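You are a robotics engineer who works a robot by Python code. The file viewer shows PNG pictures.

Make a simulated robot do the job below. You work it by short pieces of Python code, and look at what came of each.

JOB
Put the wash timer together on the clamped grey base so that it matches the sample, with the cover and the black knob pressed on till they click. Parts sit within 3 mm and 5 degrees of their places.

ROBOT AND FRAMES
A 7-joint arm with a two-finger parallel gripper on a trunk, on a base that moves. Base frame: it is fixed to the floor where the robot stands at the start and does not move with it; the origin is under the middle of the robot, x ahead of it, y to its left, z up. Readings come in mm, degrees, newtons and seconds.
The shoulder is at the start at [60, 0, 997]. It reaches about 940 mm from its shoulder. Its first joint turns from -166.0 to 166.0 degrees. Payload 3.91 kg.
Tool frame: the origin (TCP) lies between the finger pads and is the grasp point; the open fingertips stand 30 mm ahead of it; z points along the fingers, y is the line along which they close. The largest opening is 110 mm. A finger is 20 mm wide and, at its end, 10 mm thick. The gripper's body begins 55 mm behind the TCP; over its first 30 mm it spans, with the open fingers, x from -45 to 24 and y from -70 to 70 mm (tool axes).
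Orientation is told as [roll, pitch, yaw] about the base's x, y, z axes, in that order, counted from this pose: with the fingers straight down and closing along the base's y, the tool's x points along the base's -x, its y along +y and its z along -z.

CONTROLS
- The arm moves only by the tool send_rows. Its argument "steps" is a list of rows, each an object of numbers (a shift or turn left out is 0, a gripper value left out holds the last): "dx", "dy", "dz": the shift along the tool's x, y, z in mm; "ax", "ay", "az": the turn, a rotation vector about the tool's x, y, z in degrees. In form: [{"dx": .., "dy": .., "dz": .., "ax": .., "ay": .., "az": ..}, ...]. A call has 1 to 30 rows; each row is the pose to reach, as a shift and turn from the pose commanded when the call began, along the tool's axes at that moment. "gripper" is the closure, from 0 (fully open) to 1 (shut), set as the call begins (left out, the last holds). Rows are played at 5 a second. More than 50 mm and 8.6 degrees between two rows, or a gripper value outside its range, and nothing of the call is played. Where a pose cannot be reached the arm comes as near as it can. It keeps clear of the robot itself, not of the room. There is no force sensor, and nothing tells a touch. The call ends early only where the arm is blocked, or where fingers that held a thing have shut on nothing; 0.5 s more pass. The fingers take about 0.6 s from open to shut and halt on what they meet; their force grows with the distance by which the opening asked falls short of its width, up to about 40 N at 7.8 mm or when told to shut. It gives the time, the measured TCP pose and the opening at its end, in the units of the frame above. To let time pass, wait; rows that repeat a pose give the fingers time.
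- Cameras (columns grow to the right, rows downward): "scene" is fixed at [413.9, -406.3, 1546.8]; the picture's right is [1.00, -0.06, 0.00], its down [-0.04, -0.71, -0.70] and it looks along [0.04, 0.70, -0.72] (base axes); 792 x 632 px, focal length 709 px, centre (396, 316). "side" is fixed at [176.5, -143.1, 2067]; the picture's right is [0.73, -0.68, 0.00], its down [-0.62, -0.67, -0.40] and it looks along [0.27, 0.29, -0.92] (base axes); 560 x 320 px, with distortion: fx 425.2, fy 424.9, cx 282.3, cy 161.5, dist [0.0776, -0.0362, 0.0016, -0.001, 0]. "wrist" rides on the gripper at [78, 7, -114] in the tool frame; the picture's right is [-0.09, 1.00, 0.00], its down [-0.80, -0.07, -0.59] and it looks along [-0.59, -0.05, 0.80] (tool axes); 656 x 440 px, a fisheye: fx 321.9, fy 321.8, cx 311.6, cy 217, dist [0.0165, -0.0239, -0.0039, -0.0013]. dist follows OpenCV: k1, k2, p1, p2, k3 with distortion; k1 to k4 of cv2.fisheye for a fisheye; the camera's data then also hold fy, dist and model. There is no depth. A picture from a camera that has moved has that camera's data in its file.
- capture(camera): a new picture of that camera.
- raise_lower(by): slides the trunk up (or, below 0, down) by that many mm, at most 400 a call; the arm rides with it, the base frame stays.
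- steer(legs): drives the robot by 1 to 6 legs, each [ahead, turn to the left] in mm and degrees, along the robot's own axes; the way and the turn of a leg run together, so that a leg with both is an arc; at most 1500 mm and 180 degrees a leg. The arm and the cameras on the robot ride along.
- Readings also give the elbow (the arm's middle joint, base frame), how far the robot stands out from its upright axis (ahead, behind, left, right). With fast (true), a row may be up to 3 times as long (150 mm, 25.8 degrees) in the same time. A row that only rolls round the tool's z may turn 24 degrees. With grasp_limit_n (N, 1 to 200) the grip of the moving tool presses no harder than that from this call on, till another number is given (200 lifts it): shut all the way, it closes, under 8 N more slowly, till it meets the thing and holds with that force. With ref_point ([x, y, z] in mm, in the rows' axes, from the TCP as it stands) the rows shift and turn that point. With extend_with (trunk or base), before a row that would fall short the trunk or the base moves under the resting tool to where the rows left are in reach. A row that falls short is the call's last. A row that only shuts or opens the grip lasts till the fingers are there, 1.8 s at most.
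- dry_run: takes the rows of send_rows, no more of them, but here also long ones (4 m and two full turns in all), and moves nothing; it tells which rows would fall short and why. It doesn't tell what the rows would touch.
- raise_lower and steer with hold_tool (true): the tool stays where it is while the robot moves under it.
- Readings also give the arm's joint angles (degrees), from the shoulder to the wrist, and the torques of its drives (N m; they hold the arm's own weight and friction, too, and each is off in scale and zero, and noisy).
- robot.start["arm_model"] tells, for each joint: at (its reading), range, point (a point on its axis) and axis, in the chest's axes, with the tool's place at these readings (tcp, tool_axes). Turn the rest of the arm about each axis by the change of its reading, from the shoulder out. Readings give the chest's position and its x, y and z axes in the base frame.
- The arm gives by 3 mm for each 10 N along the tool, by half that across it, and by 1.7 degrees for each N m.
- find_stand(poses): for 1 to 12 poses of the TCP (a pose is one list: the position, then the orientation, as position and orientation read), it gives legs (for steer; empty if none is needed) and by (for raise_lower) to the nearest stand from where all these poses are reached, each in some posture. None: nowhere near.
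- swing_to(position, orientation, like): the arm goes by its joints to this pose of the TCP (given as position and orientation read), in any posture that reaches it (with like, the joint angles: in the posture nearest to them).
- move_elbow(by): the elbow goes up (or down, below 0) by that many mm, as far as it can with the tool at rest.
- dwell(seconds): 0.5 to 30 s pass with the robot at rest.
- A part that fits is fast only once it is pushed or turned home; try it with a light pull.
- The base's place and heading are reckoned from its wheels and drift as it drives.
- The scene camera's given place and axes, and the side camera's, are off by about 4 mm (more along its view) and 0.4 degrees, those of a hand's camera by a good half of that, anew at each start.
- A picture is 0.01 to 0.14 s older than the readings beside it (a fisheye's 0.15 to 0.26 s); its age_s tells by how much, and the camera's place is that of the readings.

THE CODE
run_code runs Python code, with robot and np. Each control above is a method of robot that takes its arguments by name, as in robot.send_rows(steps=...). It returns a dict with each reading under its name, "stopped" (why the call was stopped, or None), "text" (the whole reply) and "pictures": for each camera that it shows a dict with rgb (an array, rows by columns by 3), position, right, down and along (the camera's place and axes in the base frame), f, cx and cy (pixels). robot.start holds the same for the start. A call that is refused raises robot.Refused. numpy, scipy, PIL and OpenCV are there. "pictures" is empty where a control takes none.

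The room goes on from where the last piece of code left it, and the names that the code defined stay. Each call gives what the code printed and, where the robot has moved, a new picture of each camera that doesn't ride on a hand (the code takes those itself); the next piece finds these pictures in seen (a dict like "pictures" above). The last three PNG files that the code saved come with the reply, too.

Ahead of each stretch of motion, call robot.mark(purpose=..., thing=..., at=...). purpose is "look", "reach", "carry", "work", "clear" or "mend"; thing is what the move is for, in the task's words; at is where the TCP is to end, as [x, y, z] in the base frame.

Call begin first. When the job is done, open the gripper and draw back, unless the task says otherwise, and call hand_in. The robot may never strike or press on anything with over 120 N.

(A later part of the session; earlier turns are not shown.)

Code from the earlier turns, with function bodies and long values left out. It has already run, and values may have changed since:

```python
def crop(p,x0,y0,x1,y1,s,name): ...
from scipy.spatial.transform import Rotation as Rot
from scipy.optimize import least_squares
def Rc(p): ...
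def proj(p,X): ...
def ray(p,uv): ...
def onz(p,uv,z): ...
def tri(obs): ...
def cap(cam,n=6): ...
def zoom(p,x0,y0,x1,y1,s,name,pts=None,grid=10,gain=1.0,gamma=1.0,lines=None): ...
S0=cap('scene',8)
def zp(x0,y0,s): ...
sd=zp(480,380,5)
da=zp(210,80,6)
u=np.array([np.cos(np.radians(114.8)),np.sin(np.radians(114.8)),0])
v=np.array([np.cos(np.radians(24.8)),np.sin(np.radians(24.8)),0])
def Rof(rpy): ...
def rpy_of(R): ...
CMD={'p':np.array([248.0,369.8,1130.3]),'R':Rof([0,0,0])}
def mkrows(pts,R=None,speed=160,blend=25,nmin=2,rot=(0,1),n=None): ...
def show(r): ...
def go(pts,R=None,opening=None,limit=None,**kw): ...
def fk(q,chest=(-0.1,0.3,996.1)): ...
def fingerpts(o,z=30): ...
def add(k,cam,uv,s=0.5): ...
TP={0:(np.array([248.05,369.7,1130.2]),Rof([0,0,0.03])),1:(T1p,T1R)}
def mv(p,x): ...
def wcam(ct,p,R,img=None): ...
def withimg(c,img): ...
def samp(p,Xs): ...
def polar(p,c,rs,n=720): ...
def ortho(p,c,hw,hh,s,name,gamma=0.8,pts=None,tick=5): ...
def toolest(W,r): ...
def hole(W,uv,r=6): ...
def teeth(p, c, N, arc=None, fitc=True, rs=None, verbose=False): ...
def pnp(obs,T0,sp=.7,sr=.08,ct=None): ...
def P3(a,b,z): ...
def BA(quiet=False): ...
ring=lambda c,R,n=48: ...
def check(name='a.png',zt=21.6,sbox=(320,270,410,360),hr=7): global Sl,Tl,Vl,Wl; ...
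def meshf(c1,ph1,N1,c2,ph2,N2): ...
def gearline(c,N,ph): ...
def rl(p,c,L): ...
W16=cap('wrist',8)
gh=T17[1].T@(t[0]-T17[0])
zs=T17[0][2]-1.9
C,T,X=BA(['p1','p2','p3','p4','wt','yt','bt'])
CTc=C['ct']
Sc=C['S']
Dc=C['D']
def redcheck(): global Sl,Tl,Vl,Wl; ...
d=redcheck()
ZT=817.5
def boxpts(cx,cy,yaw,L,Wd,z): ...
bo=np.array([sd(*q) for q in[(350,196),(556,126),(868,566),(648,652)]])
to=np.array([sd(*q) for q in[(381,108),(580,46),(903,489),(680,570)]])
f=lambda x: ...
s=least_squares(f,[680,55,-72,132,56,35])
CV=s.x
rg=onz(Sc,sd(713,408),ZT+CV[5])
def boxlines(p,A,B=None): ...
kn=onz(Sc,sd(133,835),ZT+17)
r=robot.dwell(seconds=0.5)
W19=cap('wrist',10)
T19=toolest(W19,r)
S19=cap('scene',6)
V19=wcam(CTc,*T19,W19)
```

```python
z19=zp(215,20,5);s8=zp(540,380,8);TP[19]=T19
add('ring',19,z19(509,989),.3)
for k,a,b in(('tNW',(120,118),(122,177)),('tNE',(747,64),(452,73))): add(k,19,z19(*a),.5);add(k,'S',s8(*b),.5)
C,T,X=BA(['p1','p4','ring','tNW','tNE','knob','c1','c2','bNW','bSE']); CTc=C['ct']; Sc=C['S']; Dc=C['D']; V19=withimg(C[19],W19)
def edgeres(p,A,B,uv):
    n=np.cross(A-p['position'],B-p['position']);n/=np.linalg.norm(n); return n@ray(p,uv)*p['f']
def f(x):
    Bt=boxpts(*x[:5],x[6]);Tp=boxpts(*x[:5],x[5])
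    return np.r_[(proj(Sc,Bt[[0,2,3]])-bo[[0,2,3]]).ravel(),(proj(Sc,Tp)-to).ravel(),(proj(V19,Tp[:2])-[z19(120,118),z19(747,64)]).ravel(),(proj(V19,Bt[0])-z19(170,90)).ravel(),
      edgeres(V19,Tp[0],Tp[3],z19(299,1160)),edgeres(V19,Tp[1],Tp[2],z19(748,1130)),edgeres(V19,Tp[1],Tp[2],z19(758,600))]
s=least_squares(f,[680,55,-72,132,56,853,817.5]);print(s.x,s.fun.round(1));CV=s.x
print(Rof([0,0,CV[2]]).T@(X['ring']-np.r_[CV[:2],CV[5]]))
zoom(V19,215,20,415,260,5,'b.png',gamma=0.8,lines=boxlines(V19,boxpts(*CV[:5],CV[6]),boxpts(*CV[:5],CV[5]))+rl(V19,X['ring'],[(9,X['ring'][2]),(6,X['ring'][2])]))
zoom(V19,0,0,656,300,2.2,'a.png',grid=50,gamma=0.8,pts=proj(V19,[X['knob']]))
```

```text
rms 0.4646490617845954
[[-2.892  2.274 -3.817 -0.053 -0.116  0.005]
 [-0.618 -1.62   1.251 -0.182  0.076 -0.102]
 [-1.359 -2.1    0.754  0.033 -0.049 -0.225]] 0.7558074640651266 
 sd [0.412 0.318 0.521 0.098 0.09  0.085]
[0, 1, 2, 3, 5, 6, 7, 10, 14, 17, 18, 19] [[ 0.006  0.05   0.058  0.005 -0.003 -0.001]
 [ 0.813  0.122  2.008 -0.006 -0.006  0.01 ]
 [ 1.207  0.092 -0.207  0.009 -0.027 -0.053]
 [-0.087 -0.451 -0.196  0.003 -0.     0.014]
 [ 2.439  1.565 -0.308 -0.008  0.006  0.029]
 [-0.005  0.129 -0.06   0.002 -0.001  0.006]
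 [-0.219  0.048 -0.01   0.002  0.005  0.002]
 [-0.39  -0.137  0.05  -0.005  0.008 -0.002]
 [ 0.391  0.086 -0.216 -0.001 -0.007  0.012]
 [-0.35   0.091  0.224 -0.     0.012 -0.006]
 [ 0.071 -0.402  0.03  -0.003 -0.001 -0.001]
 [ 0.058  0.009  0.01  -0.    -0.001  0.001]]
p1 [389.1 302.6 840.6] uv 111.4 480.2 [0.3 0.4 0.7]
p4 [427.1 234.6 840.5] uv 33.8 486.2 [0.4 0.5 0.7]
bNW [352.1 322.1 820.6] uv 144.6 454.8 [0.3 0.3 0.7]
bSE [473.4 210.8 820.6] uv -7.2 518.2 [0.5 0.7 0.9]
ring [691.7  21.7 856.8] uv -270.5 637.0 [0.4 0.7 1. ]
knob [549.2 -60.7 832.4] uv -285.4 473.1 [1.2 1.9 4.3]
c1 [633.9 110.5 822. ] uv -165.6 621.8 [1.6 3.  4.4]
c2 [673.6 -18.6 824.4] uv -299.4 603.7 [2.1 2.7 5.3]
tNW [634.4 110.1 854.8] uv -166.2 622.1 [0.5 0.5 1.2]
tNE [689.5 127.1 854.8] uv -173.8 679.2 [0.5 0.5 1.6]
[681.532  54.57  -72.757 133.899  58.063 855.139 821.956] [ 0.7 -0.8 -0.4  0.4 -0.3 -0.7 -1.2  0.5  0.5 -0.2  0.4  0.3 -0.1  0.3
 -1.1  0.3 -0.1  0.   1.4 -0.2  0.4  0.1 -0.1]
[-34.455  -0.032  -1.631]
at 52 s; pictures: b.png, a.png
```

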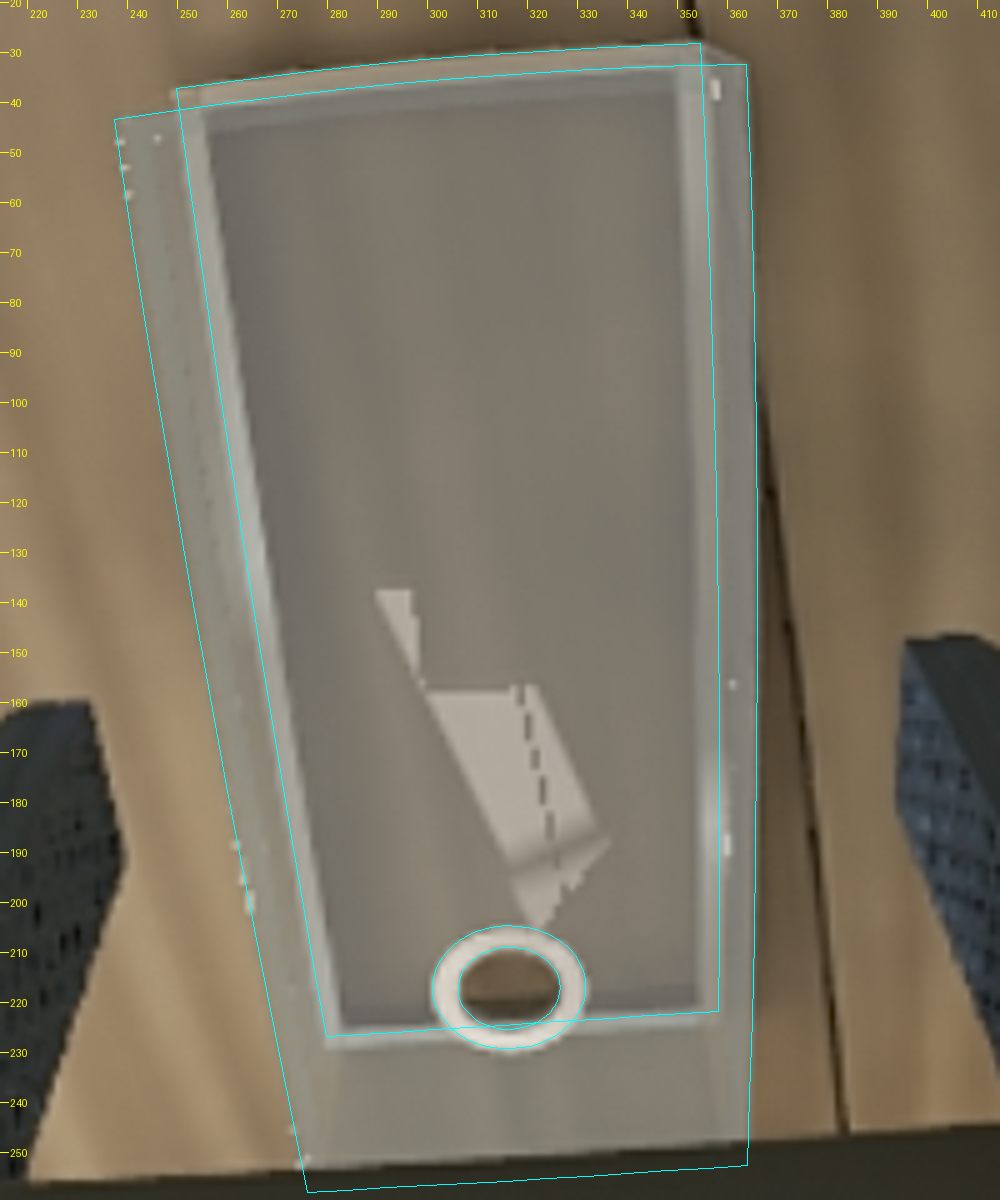

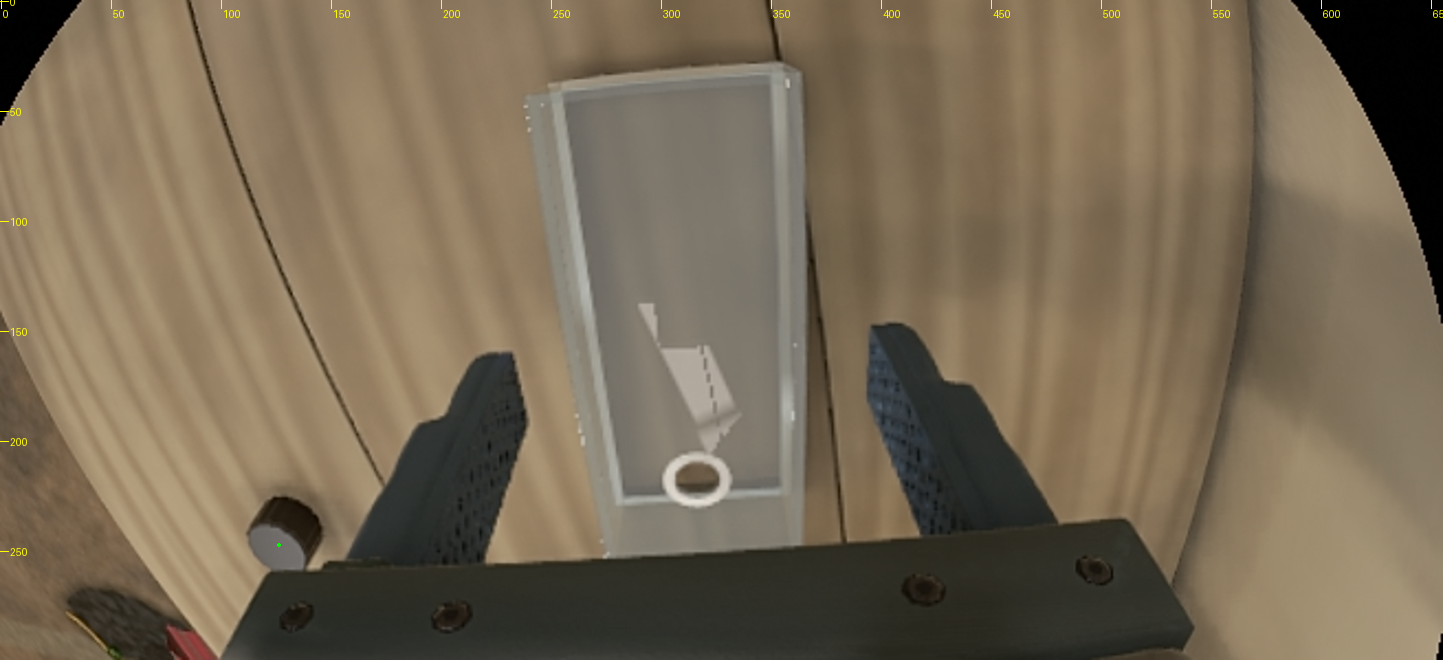

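```python
Rc_=Rof([0.0,0.05,CV[2]]); tg=np.r_[CV[:2],865.5]+Rc_@[-4,0.2,0]+[0.3,0.2,0]
robot.mark(purpose='reach',thing='cover',at=[float(a) for a in tg])
r=go([tg],Rc_,opening=72,speed=45)
r=go([CMD['p']],opening=0,limit=40,n=1)
W20=cap('wrist',10);T20=toolest(W20,r);S20=cap('scene',6);V20=wcam(CTc,*T20,W20)
zoom(V20,205,20,425,260,5,'b.png',gamma=0.8,lines=boxlines(V20,boxpts(*CV[:5],CV[6]),boxpts(*CV[:5],CV[5]))+rl(V20,X['ring'],[(9,X['ring'][2]),(6,X['ring'][2])]))
zoom(V20,205,20,425,260,5,'a.png',gamma=0.8)
zoom(S20,540,380,670,520,7,'c.png',pts=proj(Sc,[X['ring']]))
```

```text
t 53.1 cmd [683.208  51.009 865.497] [  0.      0.05  -72.757] 
 read [683.6, 51.4, 865.4] [0.1, -0.1, -72.5] open 72.1 stopped None 
 q [-12.2, 48.7, -13.1, 73.6, 11.3, 59.0, 70.1] tq [0.36, -23.97, -1.87, -6.56, 0.12, 0.04, 0.06] chest [0.2, 0.1, 996.1]
t 54.0 cmd [683.208  51.009 865.497] [  0.      0.05  -72.757] 
 read [683.6, 51.7, 865.4] [0.2, 0.0, -72.5] open 57.5 stopped None 
 q [-12.2, 48.7, -13.0, 73.6, 11.4, 58.9, 70.1] tq [0.18, -23.62, -1.87, -6.55, -0.03, 0.07, 0.14] chest [-0.0, 0.2, 996.1]
 cam [683.658  50.789 866.121] [  0.087   0.05  -72.509] 
 fk  [683.626  51.429 865.436] [  0.043   0.014 -72.506]
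at 54 s; pictures: scene, side, b.png, a.png, c.png
```

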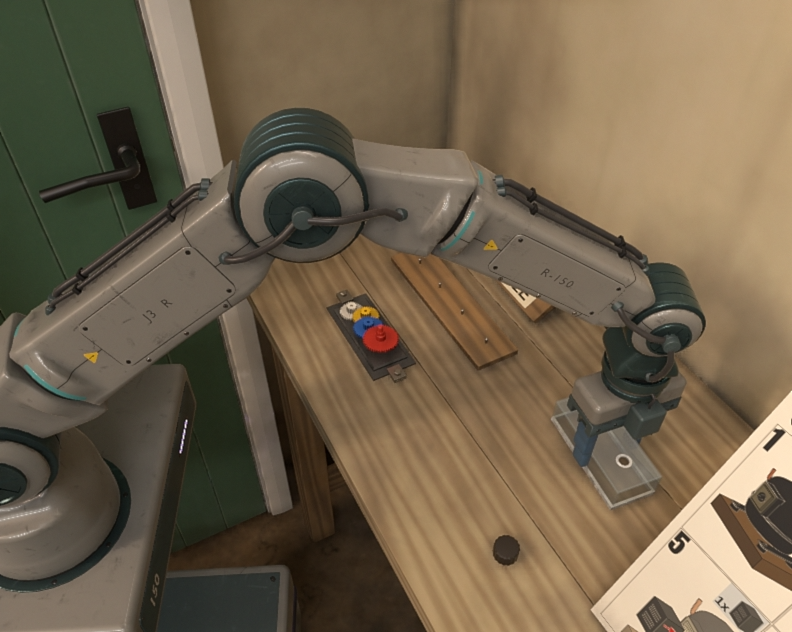

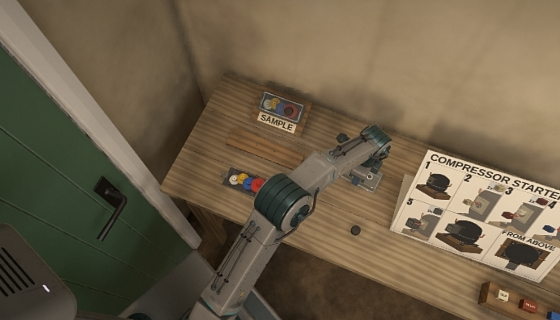

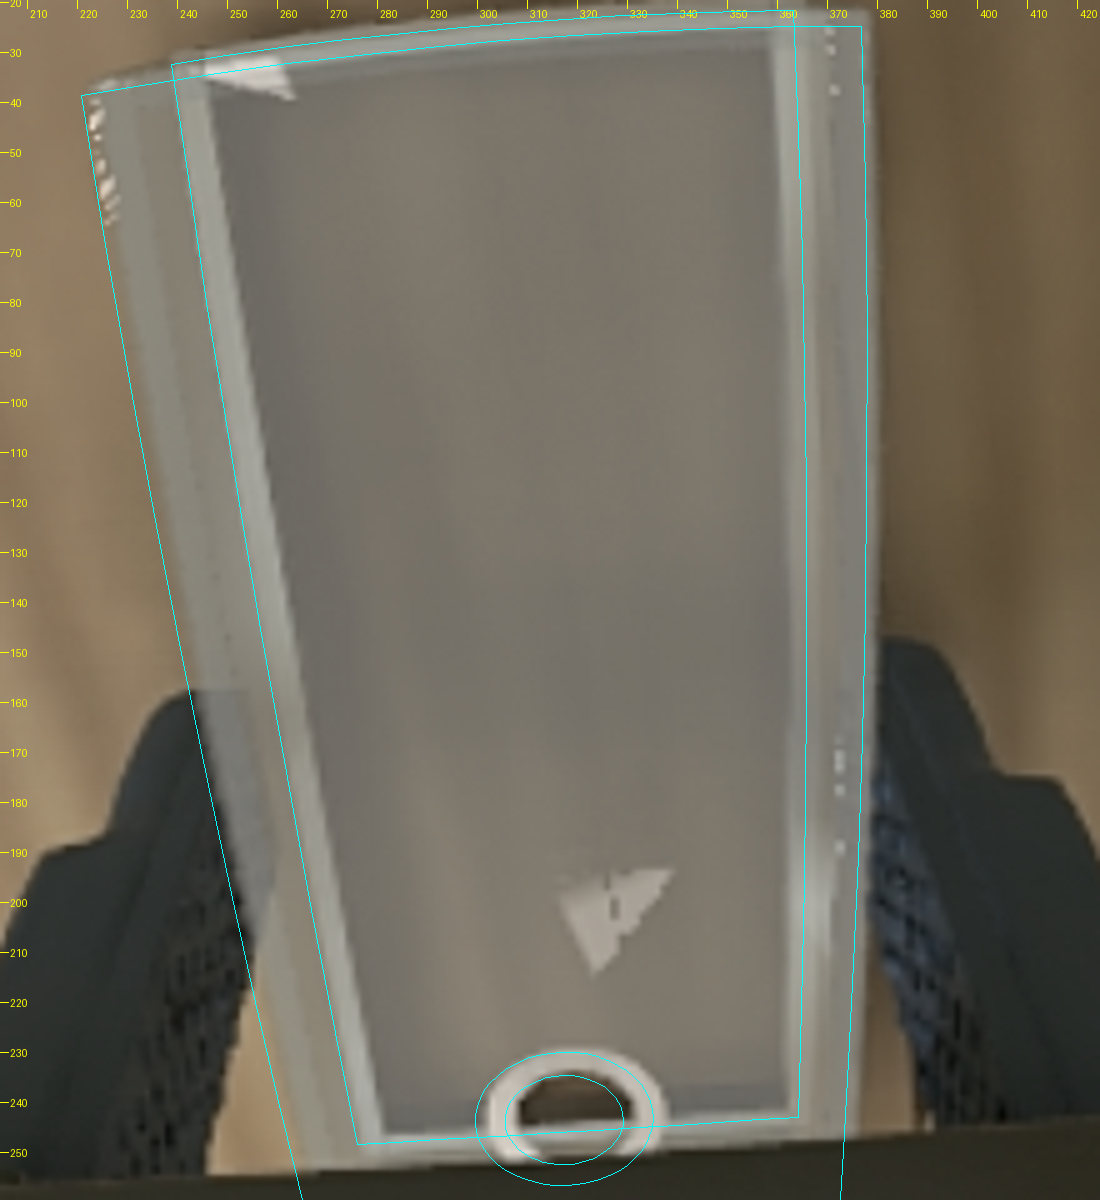

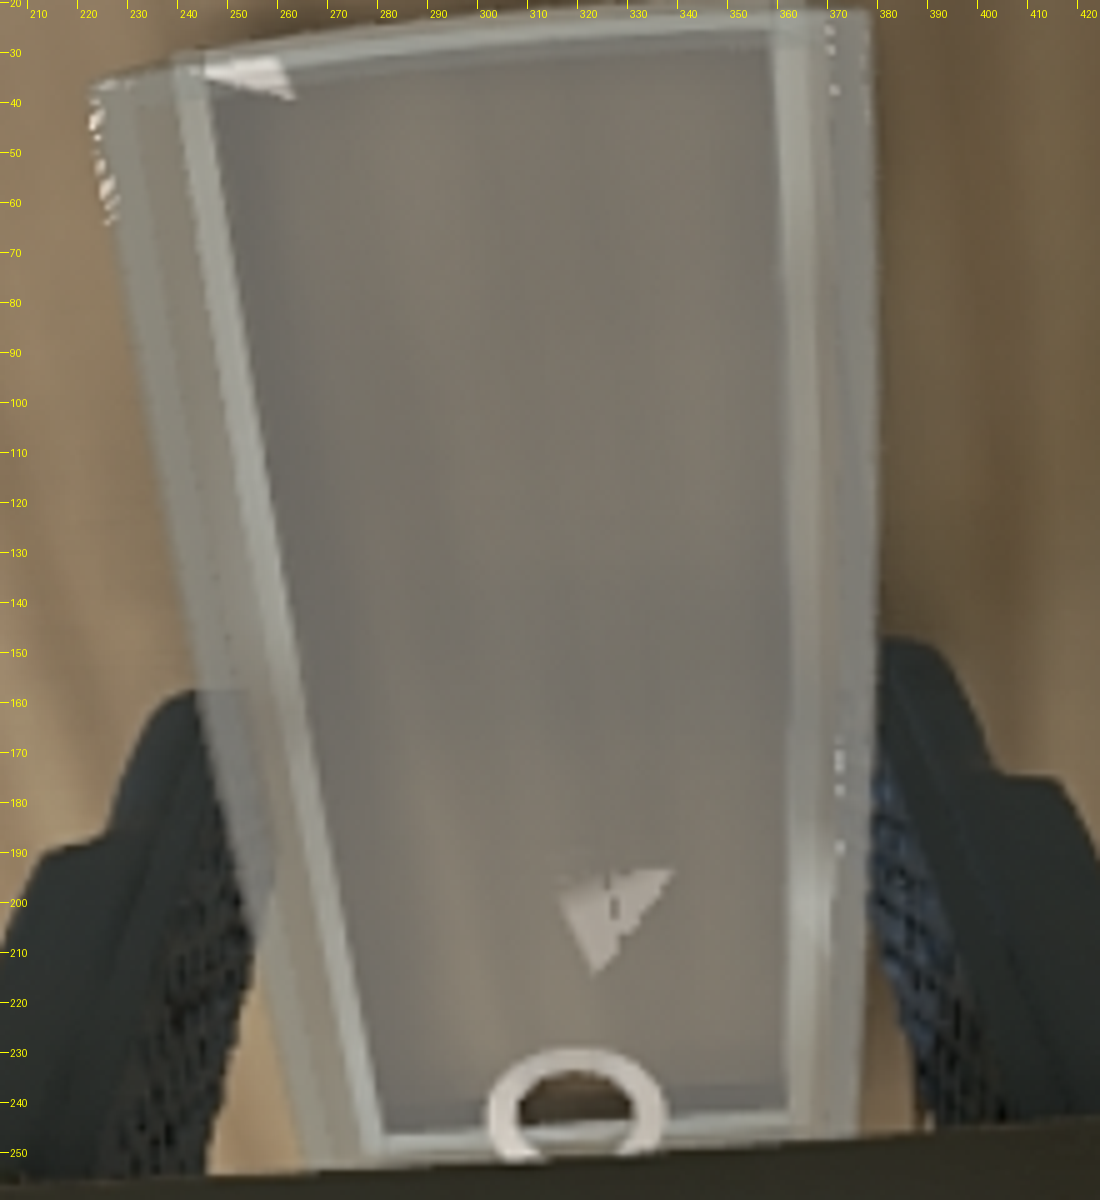

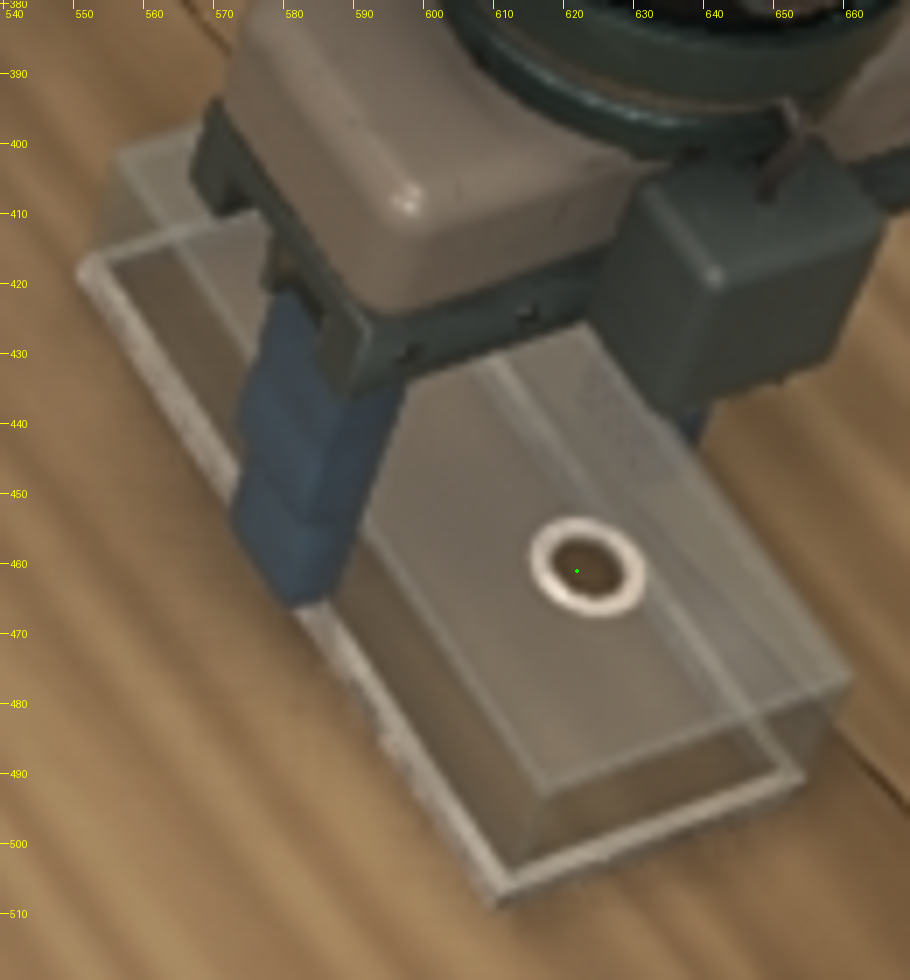

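```python
z20=zp(205,20,5)
zr=T20[0][2]-X['ring'][2]; rt=onz(CTc,z20(577,1112),zr); ztop=T20[0][2]-CV[5]
E={k:onz(CTc,z20(*q),ztop) for k,q in dict(NW=(87,85),NE=(870,10),Wm=(197,690),Ws=(305,1165),Em=(880,630),Es=(858,1130)).items()}
print(rt,E)
Rn=Rof([0.1,0.03,-65.35]); tgt=np.r_[(X['p4']-Rn@rt)[:2],904]; print(tgt)
robot.mark(purpose='carry',thing='cover',at=[float(tgt[0]),float(tgt[1]),867.5])
r=go([np.r_[CMD['p'][:2],932],np.r_[tgt[:2],940],tgt],Rn,blend=28,speed=150)
r=robot.dwell(seconds=0.5); show(r)
W21=cap('wrist',10);T21=toolest(W21,r);S21=cap('scene',6);V21=wcam(CTc,*T21,W21)
zoom(V21,205,0,425,260,5,'a.png',gamma=0.8)
zoom(S21,315,265,430,390,9,'c.png',gamma=0.8)
```

```text
[-29.581   0.146   8.882] {'NW': array([ 71.594, -29.217,  10.513]), 'NE': array([71.83 , 28.972, 10.513]), 'Wm': array([ 19.425, -29.267,  10.513]), 'Ws': array([-36.135, -29.046,  10.513]), 'Em': array([20.239, 29.364, 10.513]), 'Es': array([-36.158,  29.202,  10.513])}
[414.656 261.45  904.   ]
t 58.3 cmd [414.656 261.45  904.   ] [  0.1    0.03 -65.35] 
 read [415.1, 260.9, 902.8] [0.0, -0.2, -65.2] open 57.5 stopped None 
 q [-44.1, 21.4, -9.1, 115.6, 4.7, 43.2, 97.4] tq [0.26, -16.04, -1.28, -5.71, 0.04, 0.1, 0.1] chest [-0.0, 0.2, 996.1]
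t 58.8 cmd [414.656 261.45  904.   ] [  0.1    0.03 -65.35] 
 read [415.1, 260.9, 903.0] [0.1, -0.3, -65.2] open 57.5 stopped None 
 q [-44.1, 21.4, -9.1, 115.6, 4.6, 43.2, 97.4] tq [0.43, -16.05, -1.15, -5.99, 0.09, 0.15, 0.07] chest [-0.0, 0.3, 996.1]
 cam [414.074 260.313 901.993] [  0.129  -0.006 -65.203] 
 fk  [414.338 261.24  902.692] [  0.163  -0.126 -65.137]
at 59 s; pictures: scene, side, a.png, c.png
```

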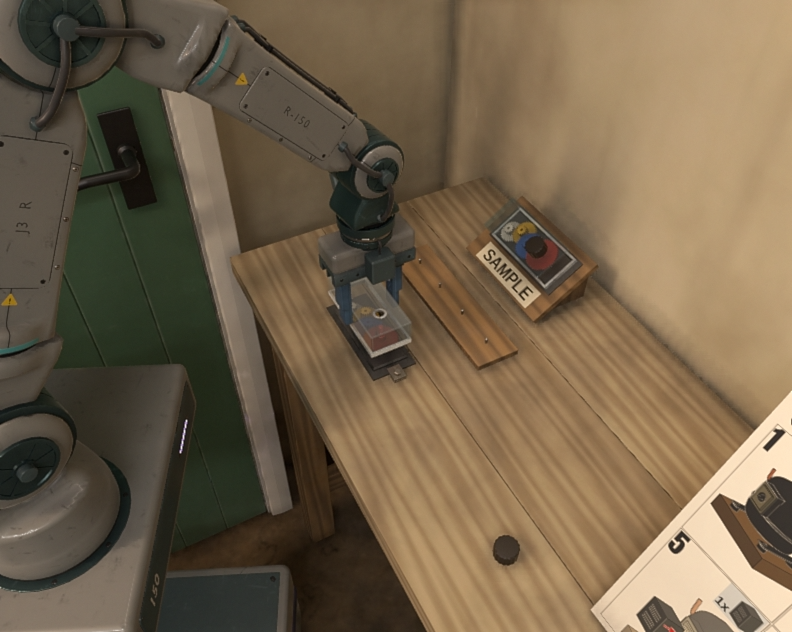

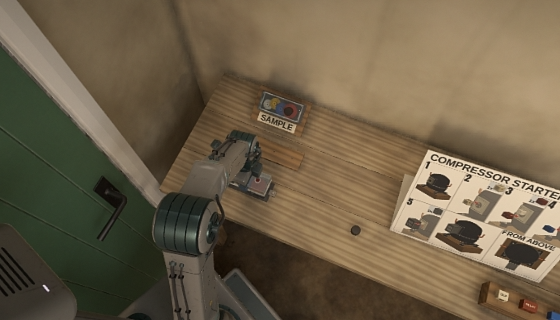

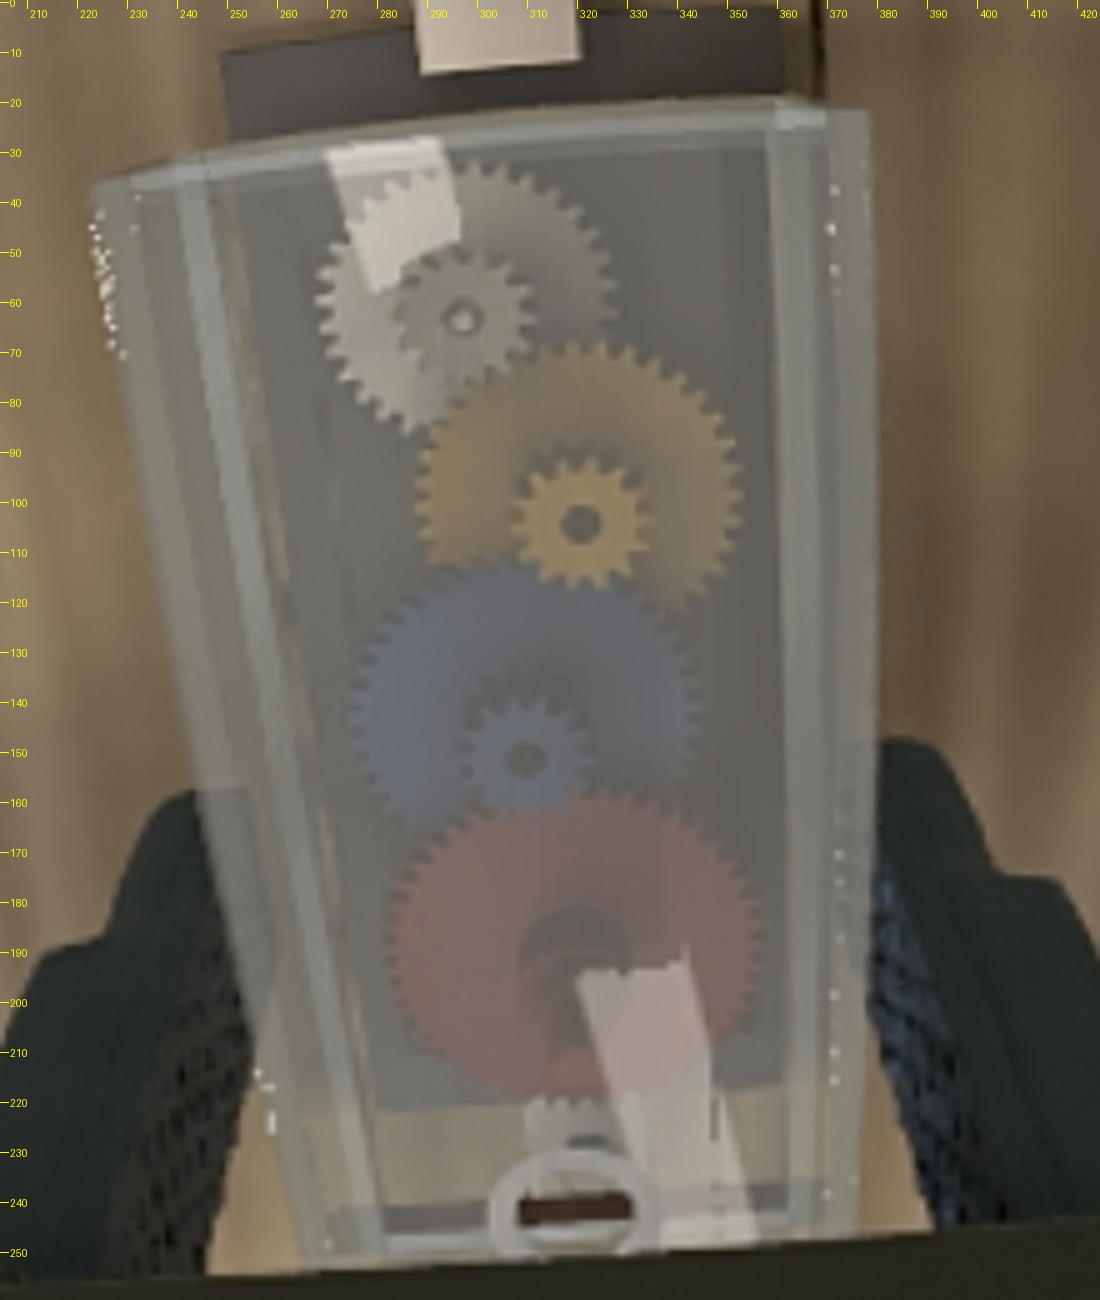

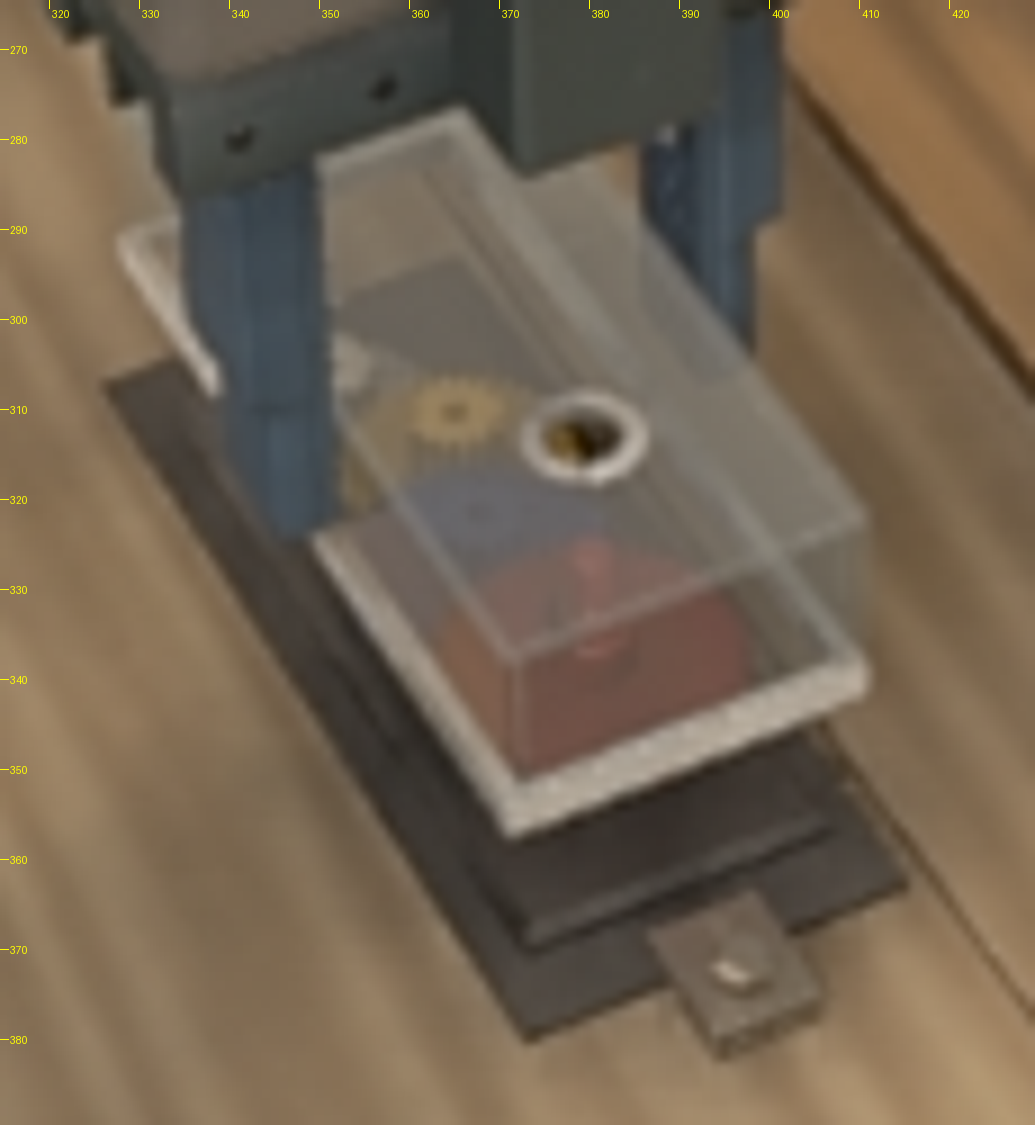

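```python
z21=zp(205,0,5);s21=zp(315,265,9);TP[21]=T21
for k,xy in dict(wt=(463,319),yt=(580,524),bt=(526,759),n4=(421,75),n3=(582,59),bNW=(220,54)).items(): add(k,21,z21(*xy),.3)
add('r21',21,z20(577,1112),.4);add('r21','S',s21(585,437),.25)
C,T,X=BA(['p4','r21','wt','yt','bt']); CTc=C['ct']; Sc=C['S']; Dc=C['D']; V21=withimg(C[21],W21)
print(T[21][0],rpy_of(T[21][1]),'ring in tool',T[21][1].T@(X['r21']-T[21][0]))
def cover(x):
    R=Rot.from_euler('xyz',[x[3],x[4],0],degrees=True).as_matrix()
    return [boxpts(0,0,x[5],x[6],x[7],z)@R.T+x[:3] for z in(0,-x[8])]
def f(x):
    Tp,Bt=cover(x)
    return np.r_[(proj(Sc,Tp[2:])-[s21(868,517),s21(515,660)]).ravel(),(proj(Sc,Bt[2:])-[s21(870,694),s21(511,839)]).ravel(),(proj(V21,Tp[:2])-[z21(88,185),z21(870,110)]).ravel(),
      [edgeres(V21,Tp[0],Tp[3],z20(*q)) for q in((197,690),(305,1165))],[edgeres(V21,Tp[1],Tp[2],z20(*q)) for q in((880,630),(858,1130))],x[3]/.3,x[4]/.3,(x[6]-134.2)/.7]
s=least_squares(f,[412,266,892,0,0,-65.3,134,58.4,36]);print(s.x,s.fun.round(1),'centre uv',s.x[:3]@u,s.x[:3]@v)
bc=np.mean([X[k] for k in('bNW','bNE','bSE','bSW')],0);print('base',bc@u,bc@v, np.mean([X[k] for k in('n3','n4','s1','s2')],0)@np.c_[u,v])
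V21b=V21; print('red',teeth(V21,np.r_[X['p4'][:2],846.6],46,arc=[(0,100),(150,270)]))
```

```text
rms 0.4637213781753984
[[-3.348  2.244 -3.874 -0.049 -0.139 -0.01 ]
 [-0.615 -1.612  1.211 -0.18   0.076 -0.108]
 [-1.342 -2.099  0.75   0.033 -0.054 -0.227]] 0.7571529200723919 
 sd [0.41  0.315 0.517 0.097 0.089 0.083]
[0, 1, 2, 3, 5, 6, 7, 10, 14, 17, 18, 19, 21] [[ 0.008  0.05   0.056  0.005 -0.003 -0.001]
 [ 0.825  0.11   1.961 -0.006 -0.008  0.009]
 [ 1.225  0.076 -0.238  0.008 -0.029 -0.052]
 [-0.07  -0.463 -0.211  0.003 -0.     0.014]
 [ 2.476  1.559 -0.331 -0.007  0.004  0.028]
 [ 0.044  0.124 -0.072  0.001 -0.002  0.006]
 [-0.207  0.053 -0.018  0.002  0.005  0.002]
 [-0.338 -0.139  0.036 -0.006  0.008 -0.001]
 [ 0.426  0.099 -0.29  -0.002 -0.008  0.011]
 [-0.346  0.123  0.165  0.001  0.01  -0.006]
 [ 0.097 -0.363 -0.04  -0.005 -0.002 -0.001]
 [ 0.052  0.01   0.008  0.    -0.001  0.001]
 [-0.107 -0.04   0.244  0.001  0.006  0.001]]
p4 [427.2 234.6 840.5] uv 33.8 486.2 [0.4 0.5 0.7]
wt [389.2 303.2 841.3] uv 112.0 480.5 [0.3 0.3 0.6]
yt [408.6 286.8 846.6] uv 88.9 491.2 [0.2 0.3 0.6]
bt [411.9 260.2 851.5] uv 63.4 483.1 [0.2 0.3 0.6]
r21 [427.1 233.8 893.8] uv 33.1 485.8 [0.3 0.4 0.6]
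[414.396 260.778 902.806] [  0.125  -0.141 -65.179] ring in tool [-29.741   0.178   9.042]
[412.596 265.011 893.433  -0.013  -0.009 -65.041 134.274  57.712  37.543] [ 0.6 -0.  -0.8 -0.1 -0.2  0.2  0.3 -0.2 -0.3 -0.1  0.2  0.2  0.3  0.2
 -0.5  0.1 -0.  -0.   0.1] centre uv 67.50697706111569 485.704454686013
base 68.58058337714525 486.55509654217116 [ 68.868 486.372]
red (array([427.754, 234.618, 846.6  ]), np.float64(1.3989622267472617), np.float64(0.19223854708680982))
at 59 s; pictures: none, as the robot has not moved
```

```python
r=go([[414.55,262.0,898],[414.55,262.0,875]],Rof([0.1,0.03,-65.55]),speed=30,blend=3,rot=(0,.4))
W22=cap('wrist',10);T22=toolest(W22,r);S22=cap('scene',6);V22=wcam(CTc,*T22,W22)
def gearpnp(W,T0,keys=('yt','bt'),hr=6):
    V=wcam(CTc,*T0,W); return pnp([(X[k],hole(W,proj(V,X[k])[0],hr),.2) for k in keys],T0,sp=.5)
T22=gearpnp(W22,T22,hr=7);print(T22[0],rpy_of(T22[1]))
V22=wcam(CTc,*T22,W22)
zoom(V22,205,0,425,260,5,'a.png',gamma=0.8,pts=proj(V22,[X[k] for k in('wt','yt','bt','n3','n4','bNW','bNE')]))
zoom(S22,315,265,430,390,9,'c.png',gamma=0.8)
```

```text
t 60.4 cmd [414.55 262.   875.  ] [  0.1    0.03 -65.55] 
 read [414.7, 264.0, 875.9] [0.1, -0.1, -65.7] open 57.5 stopped None 
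 q [-44.0, 24.4, -8.8, 116.7, 5.4, 39.2, 97.5] tq [0.52, -16.02, -0.34, -5.1, 0.09, 0.03, 0.11] chest [-0.1, 0.3, 996.1]
 cam [413.98  261.965 875.053] [  0.053  -0.19  -65.749] 
 fk  [413.641 262.547 874.767] [  0.118  -0.186 -65.716]
pnp [-0.715 -0.318  0.194 -0.005  0.005  0.006] res [-0.1 -0.3 -0.   0.4]
[413.392 262.519 875.434] [  0.084  -0.161 -65.716]
at 60 s; pictures: scene, side, a.png, c.png
```

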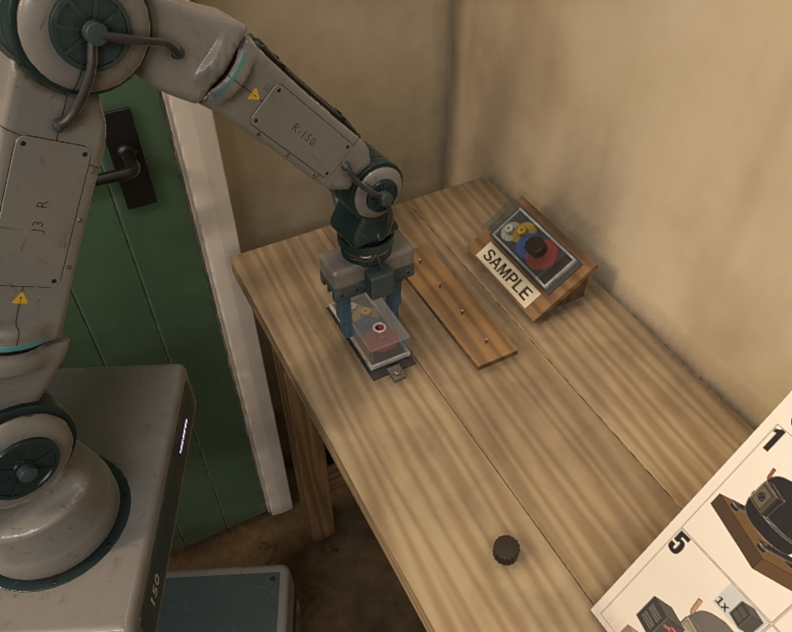

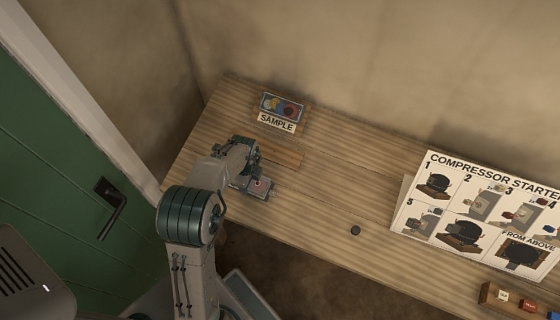

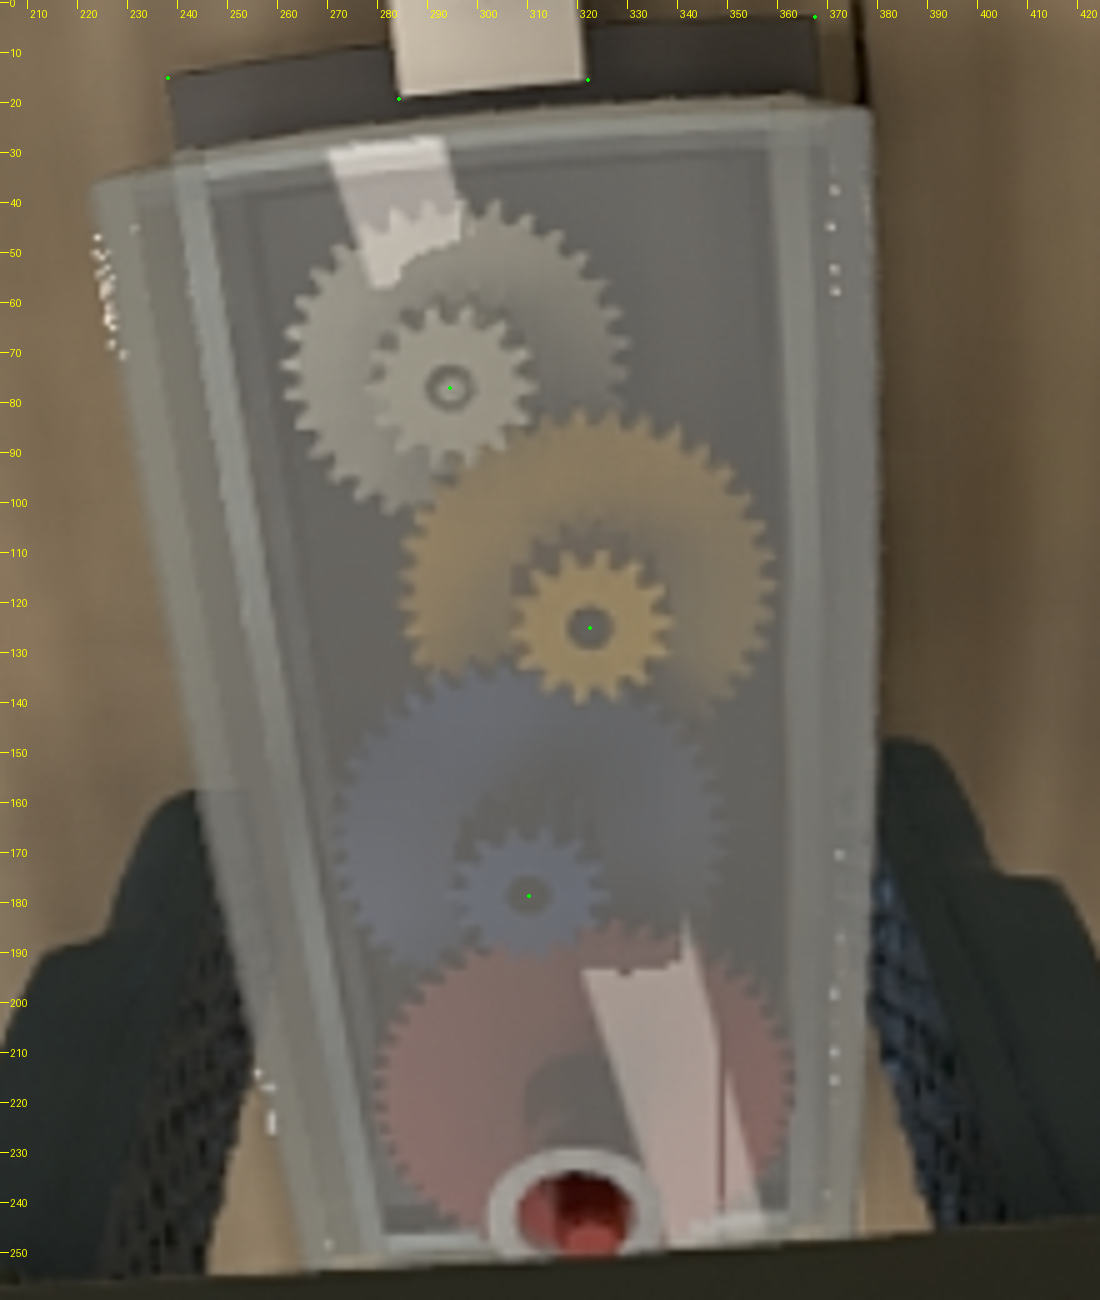

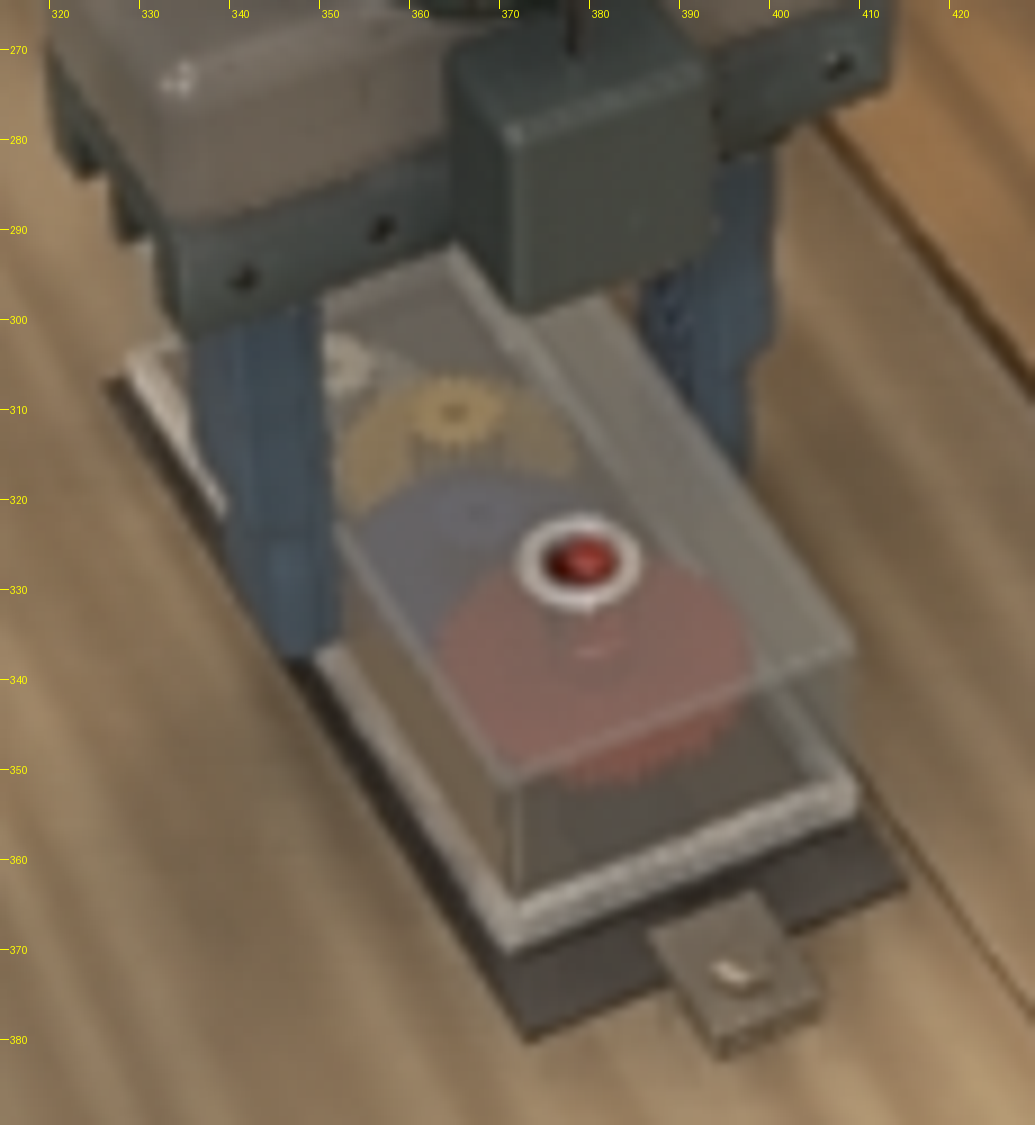

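```python
def covercheck():
    global Wl,Tl,Vl,Sl
    Wl=cap('wrist',10);Tl=toolest(Wl,r);Sl=cap('scene',6)
    print(' mean',Tl[0]);Tl=gearpnp(Wl,Tl,hr=7);print(Tl[0],rpy_of(Tl[1]))
    Vl=wcam(CTc,*Tl,Wl)
    zoom(Vl,205,0,425,260,5,'a.png',gamma=0.8,pts=proj(Vl,[X[k] for k in('wt','yt','bt','n3','n4','bNW','bNE')]))
    zoom(Sl,315,265,430,390,9,'c.png',gamma=0.8)
r=go([[415.6,261.4,873.5],[415.5,261.4,865.5]],Rof([0.1,0.08,-65.4]),speed=14,blend=1,rot=(0,.3))
covercheck()
```

```text
t 61.6 cmd [415.5 261.4 865.5] [  0.1    0.08 -65.4 ] 
 read [415.6, 262.2, 869.1] [0.0, 0.1, -65.6] open 57.5 stopped None 
 q [-43.5, 25.3, -8.5, 116.6, 5.8, 38.4, 96.8] tq [1.36, -11.71, -1.34, -4.26, -0.03, -0.59, 0.05] chest [-0.2, -0.2, 996.2]
 cam [413.426 260.545 867.749] [ -0.078   0.044 -65.613] 
 fk  [415.575 262.228 868.303] [  0.087   0.001 -65.547]
 mean [414.867 261.658 868.384]
pnp [-0.115  0.186 -0.015 -0.002  0.004  0.017] res [-0.5 -0.3  0.5  0.2]
[414.753 261.843 868.369] [ -0.001   0.048 -65.569]
at 62 s; pictures: scene, side, a.png, c.png
```

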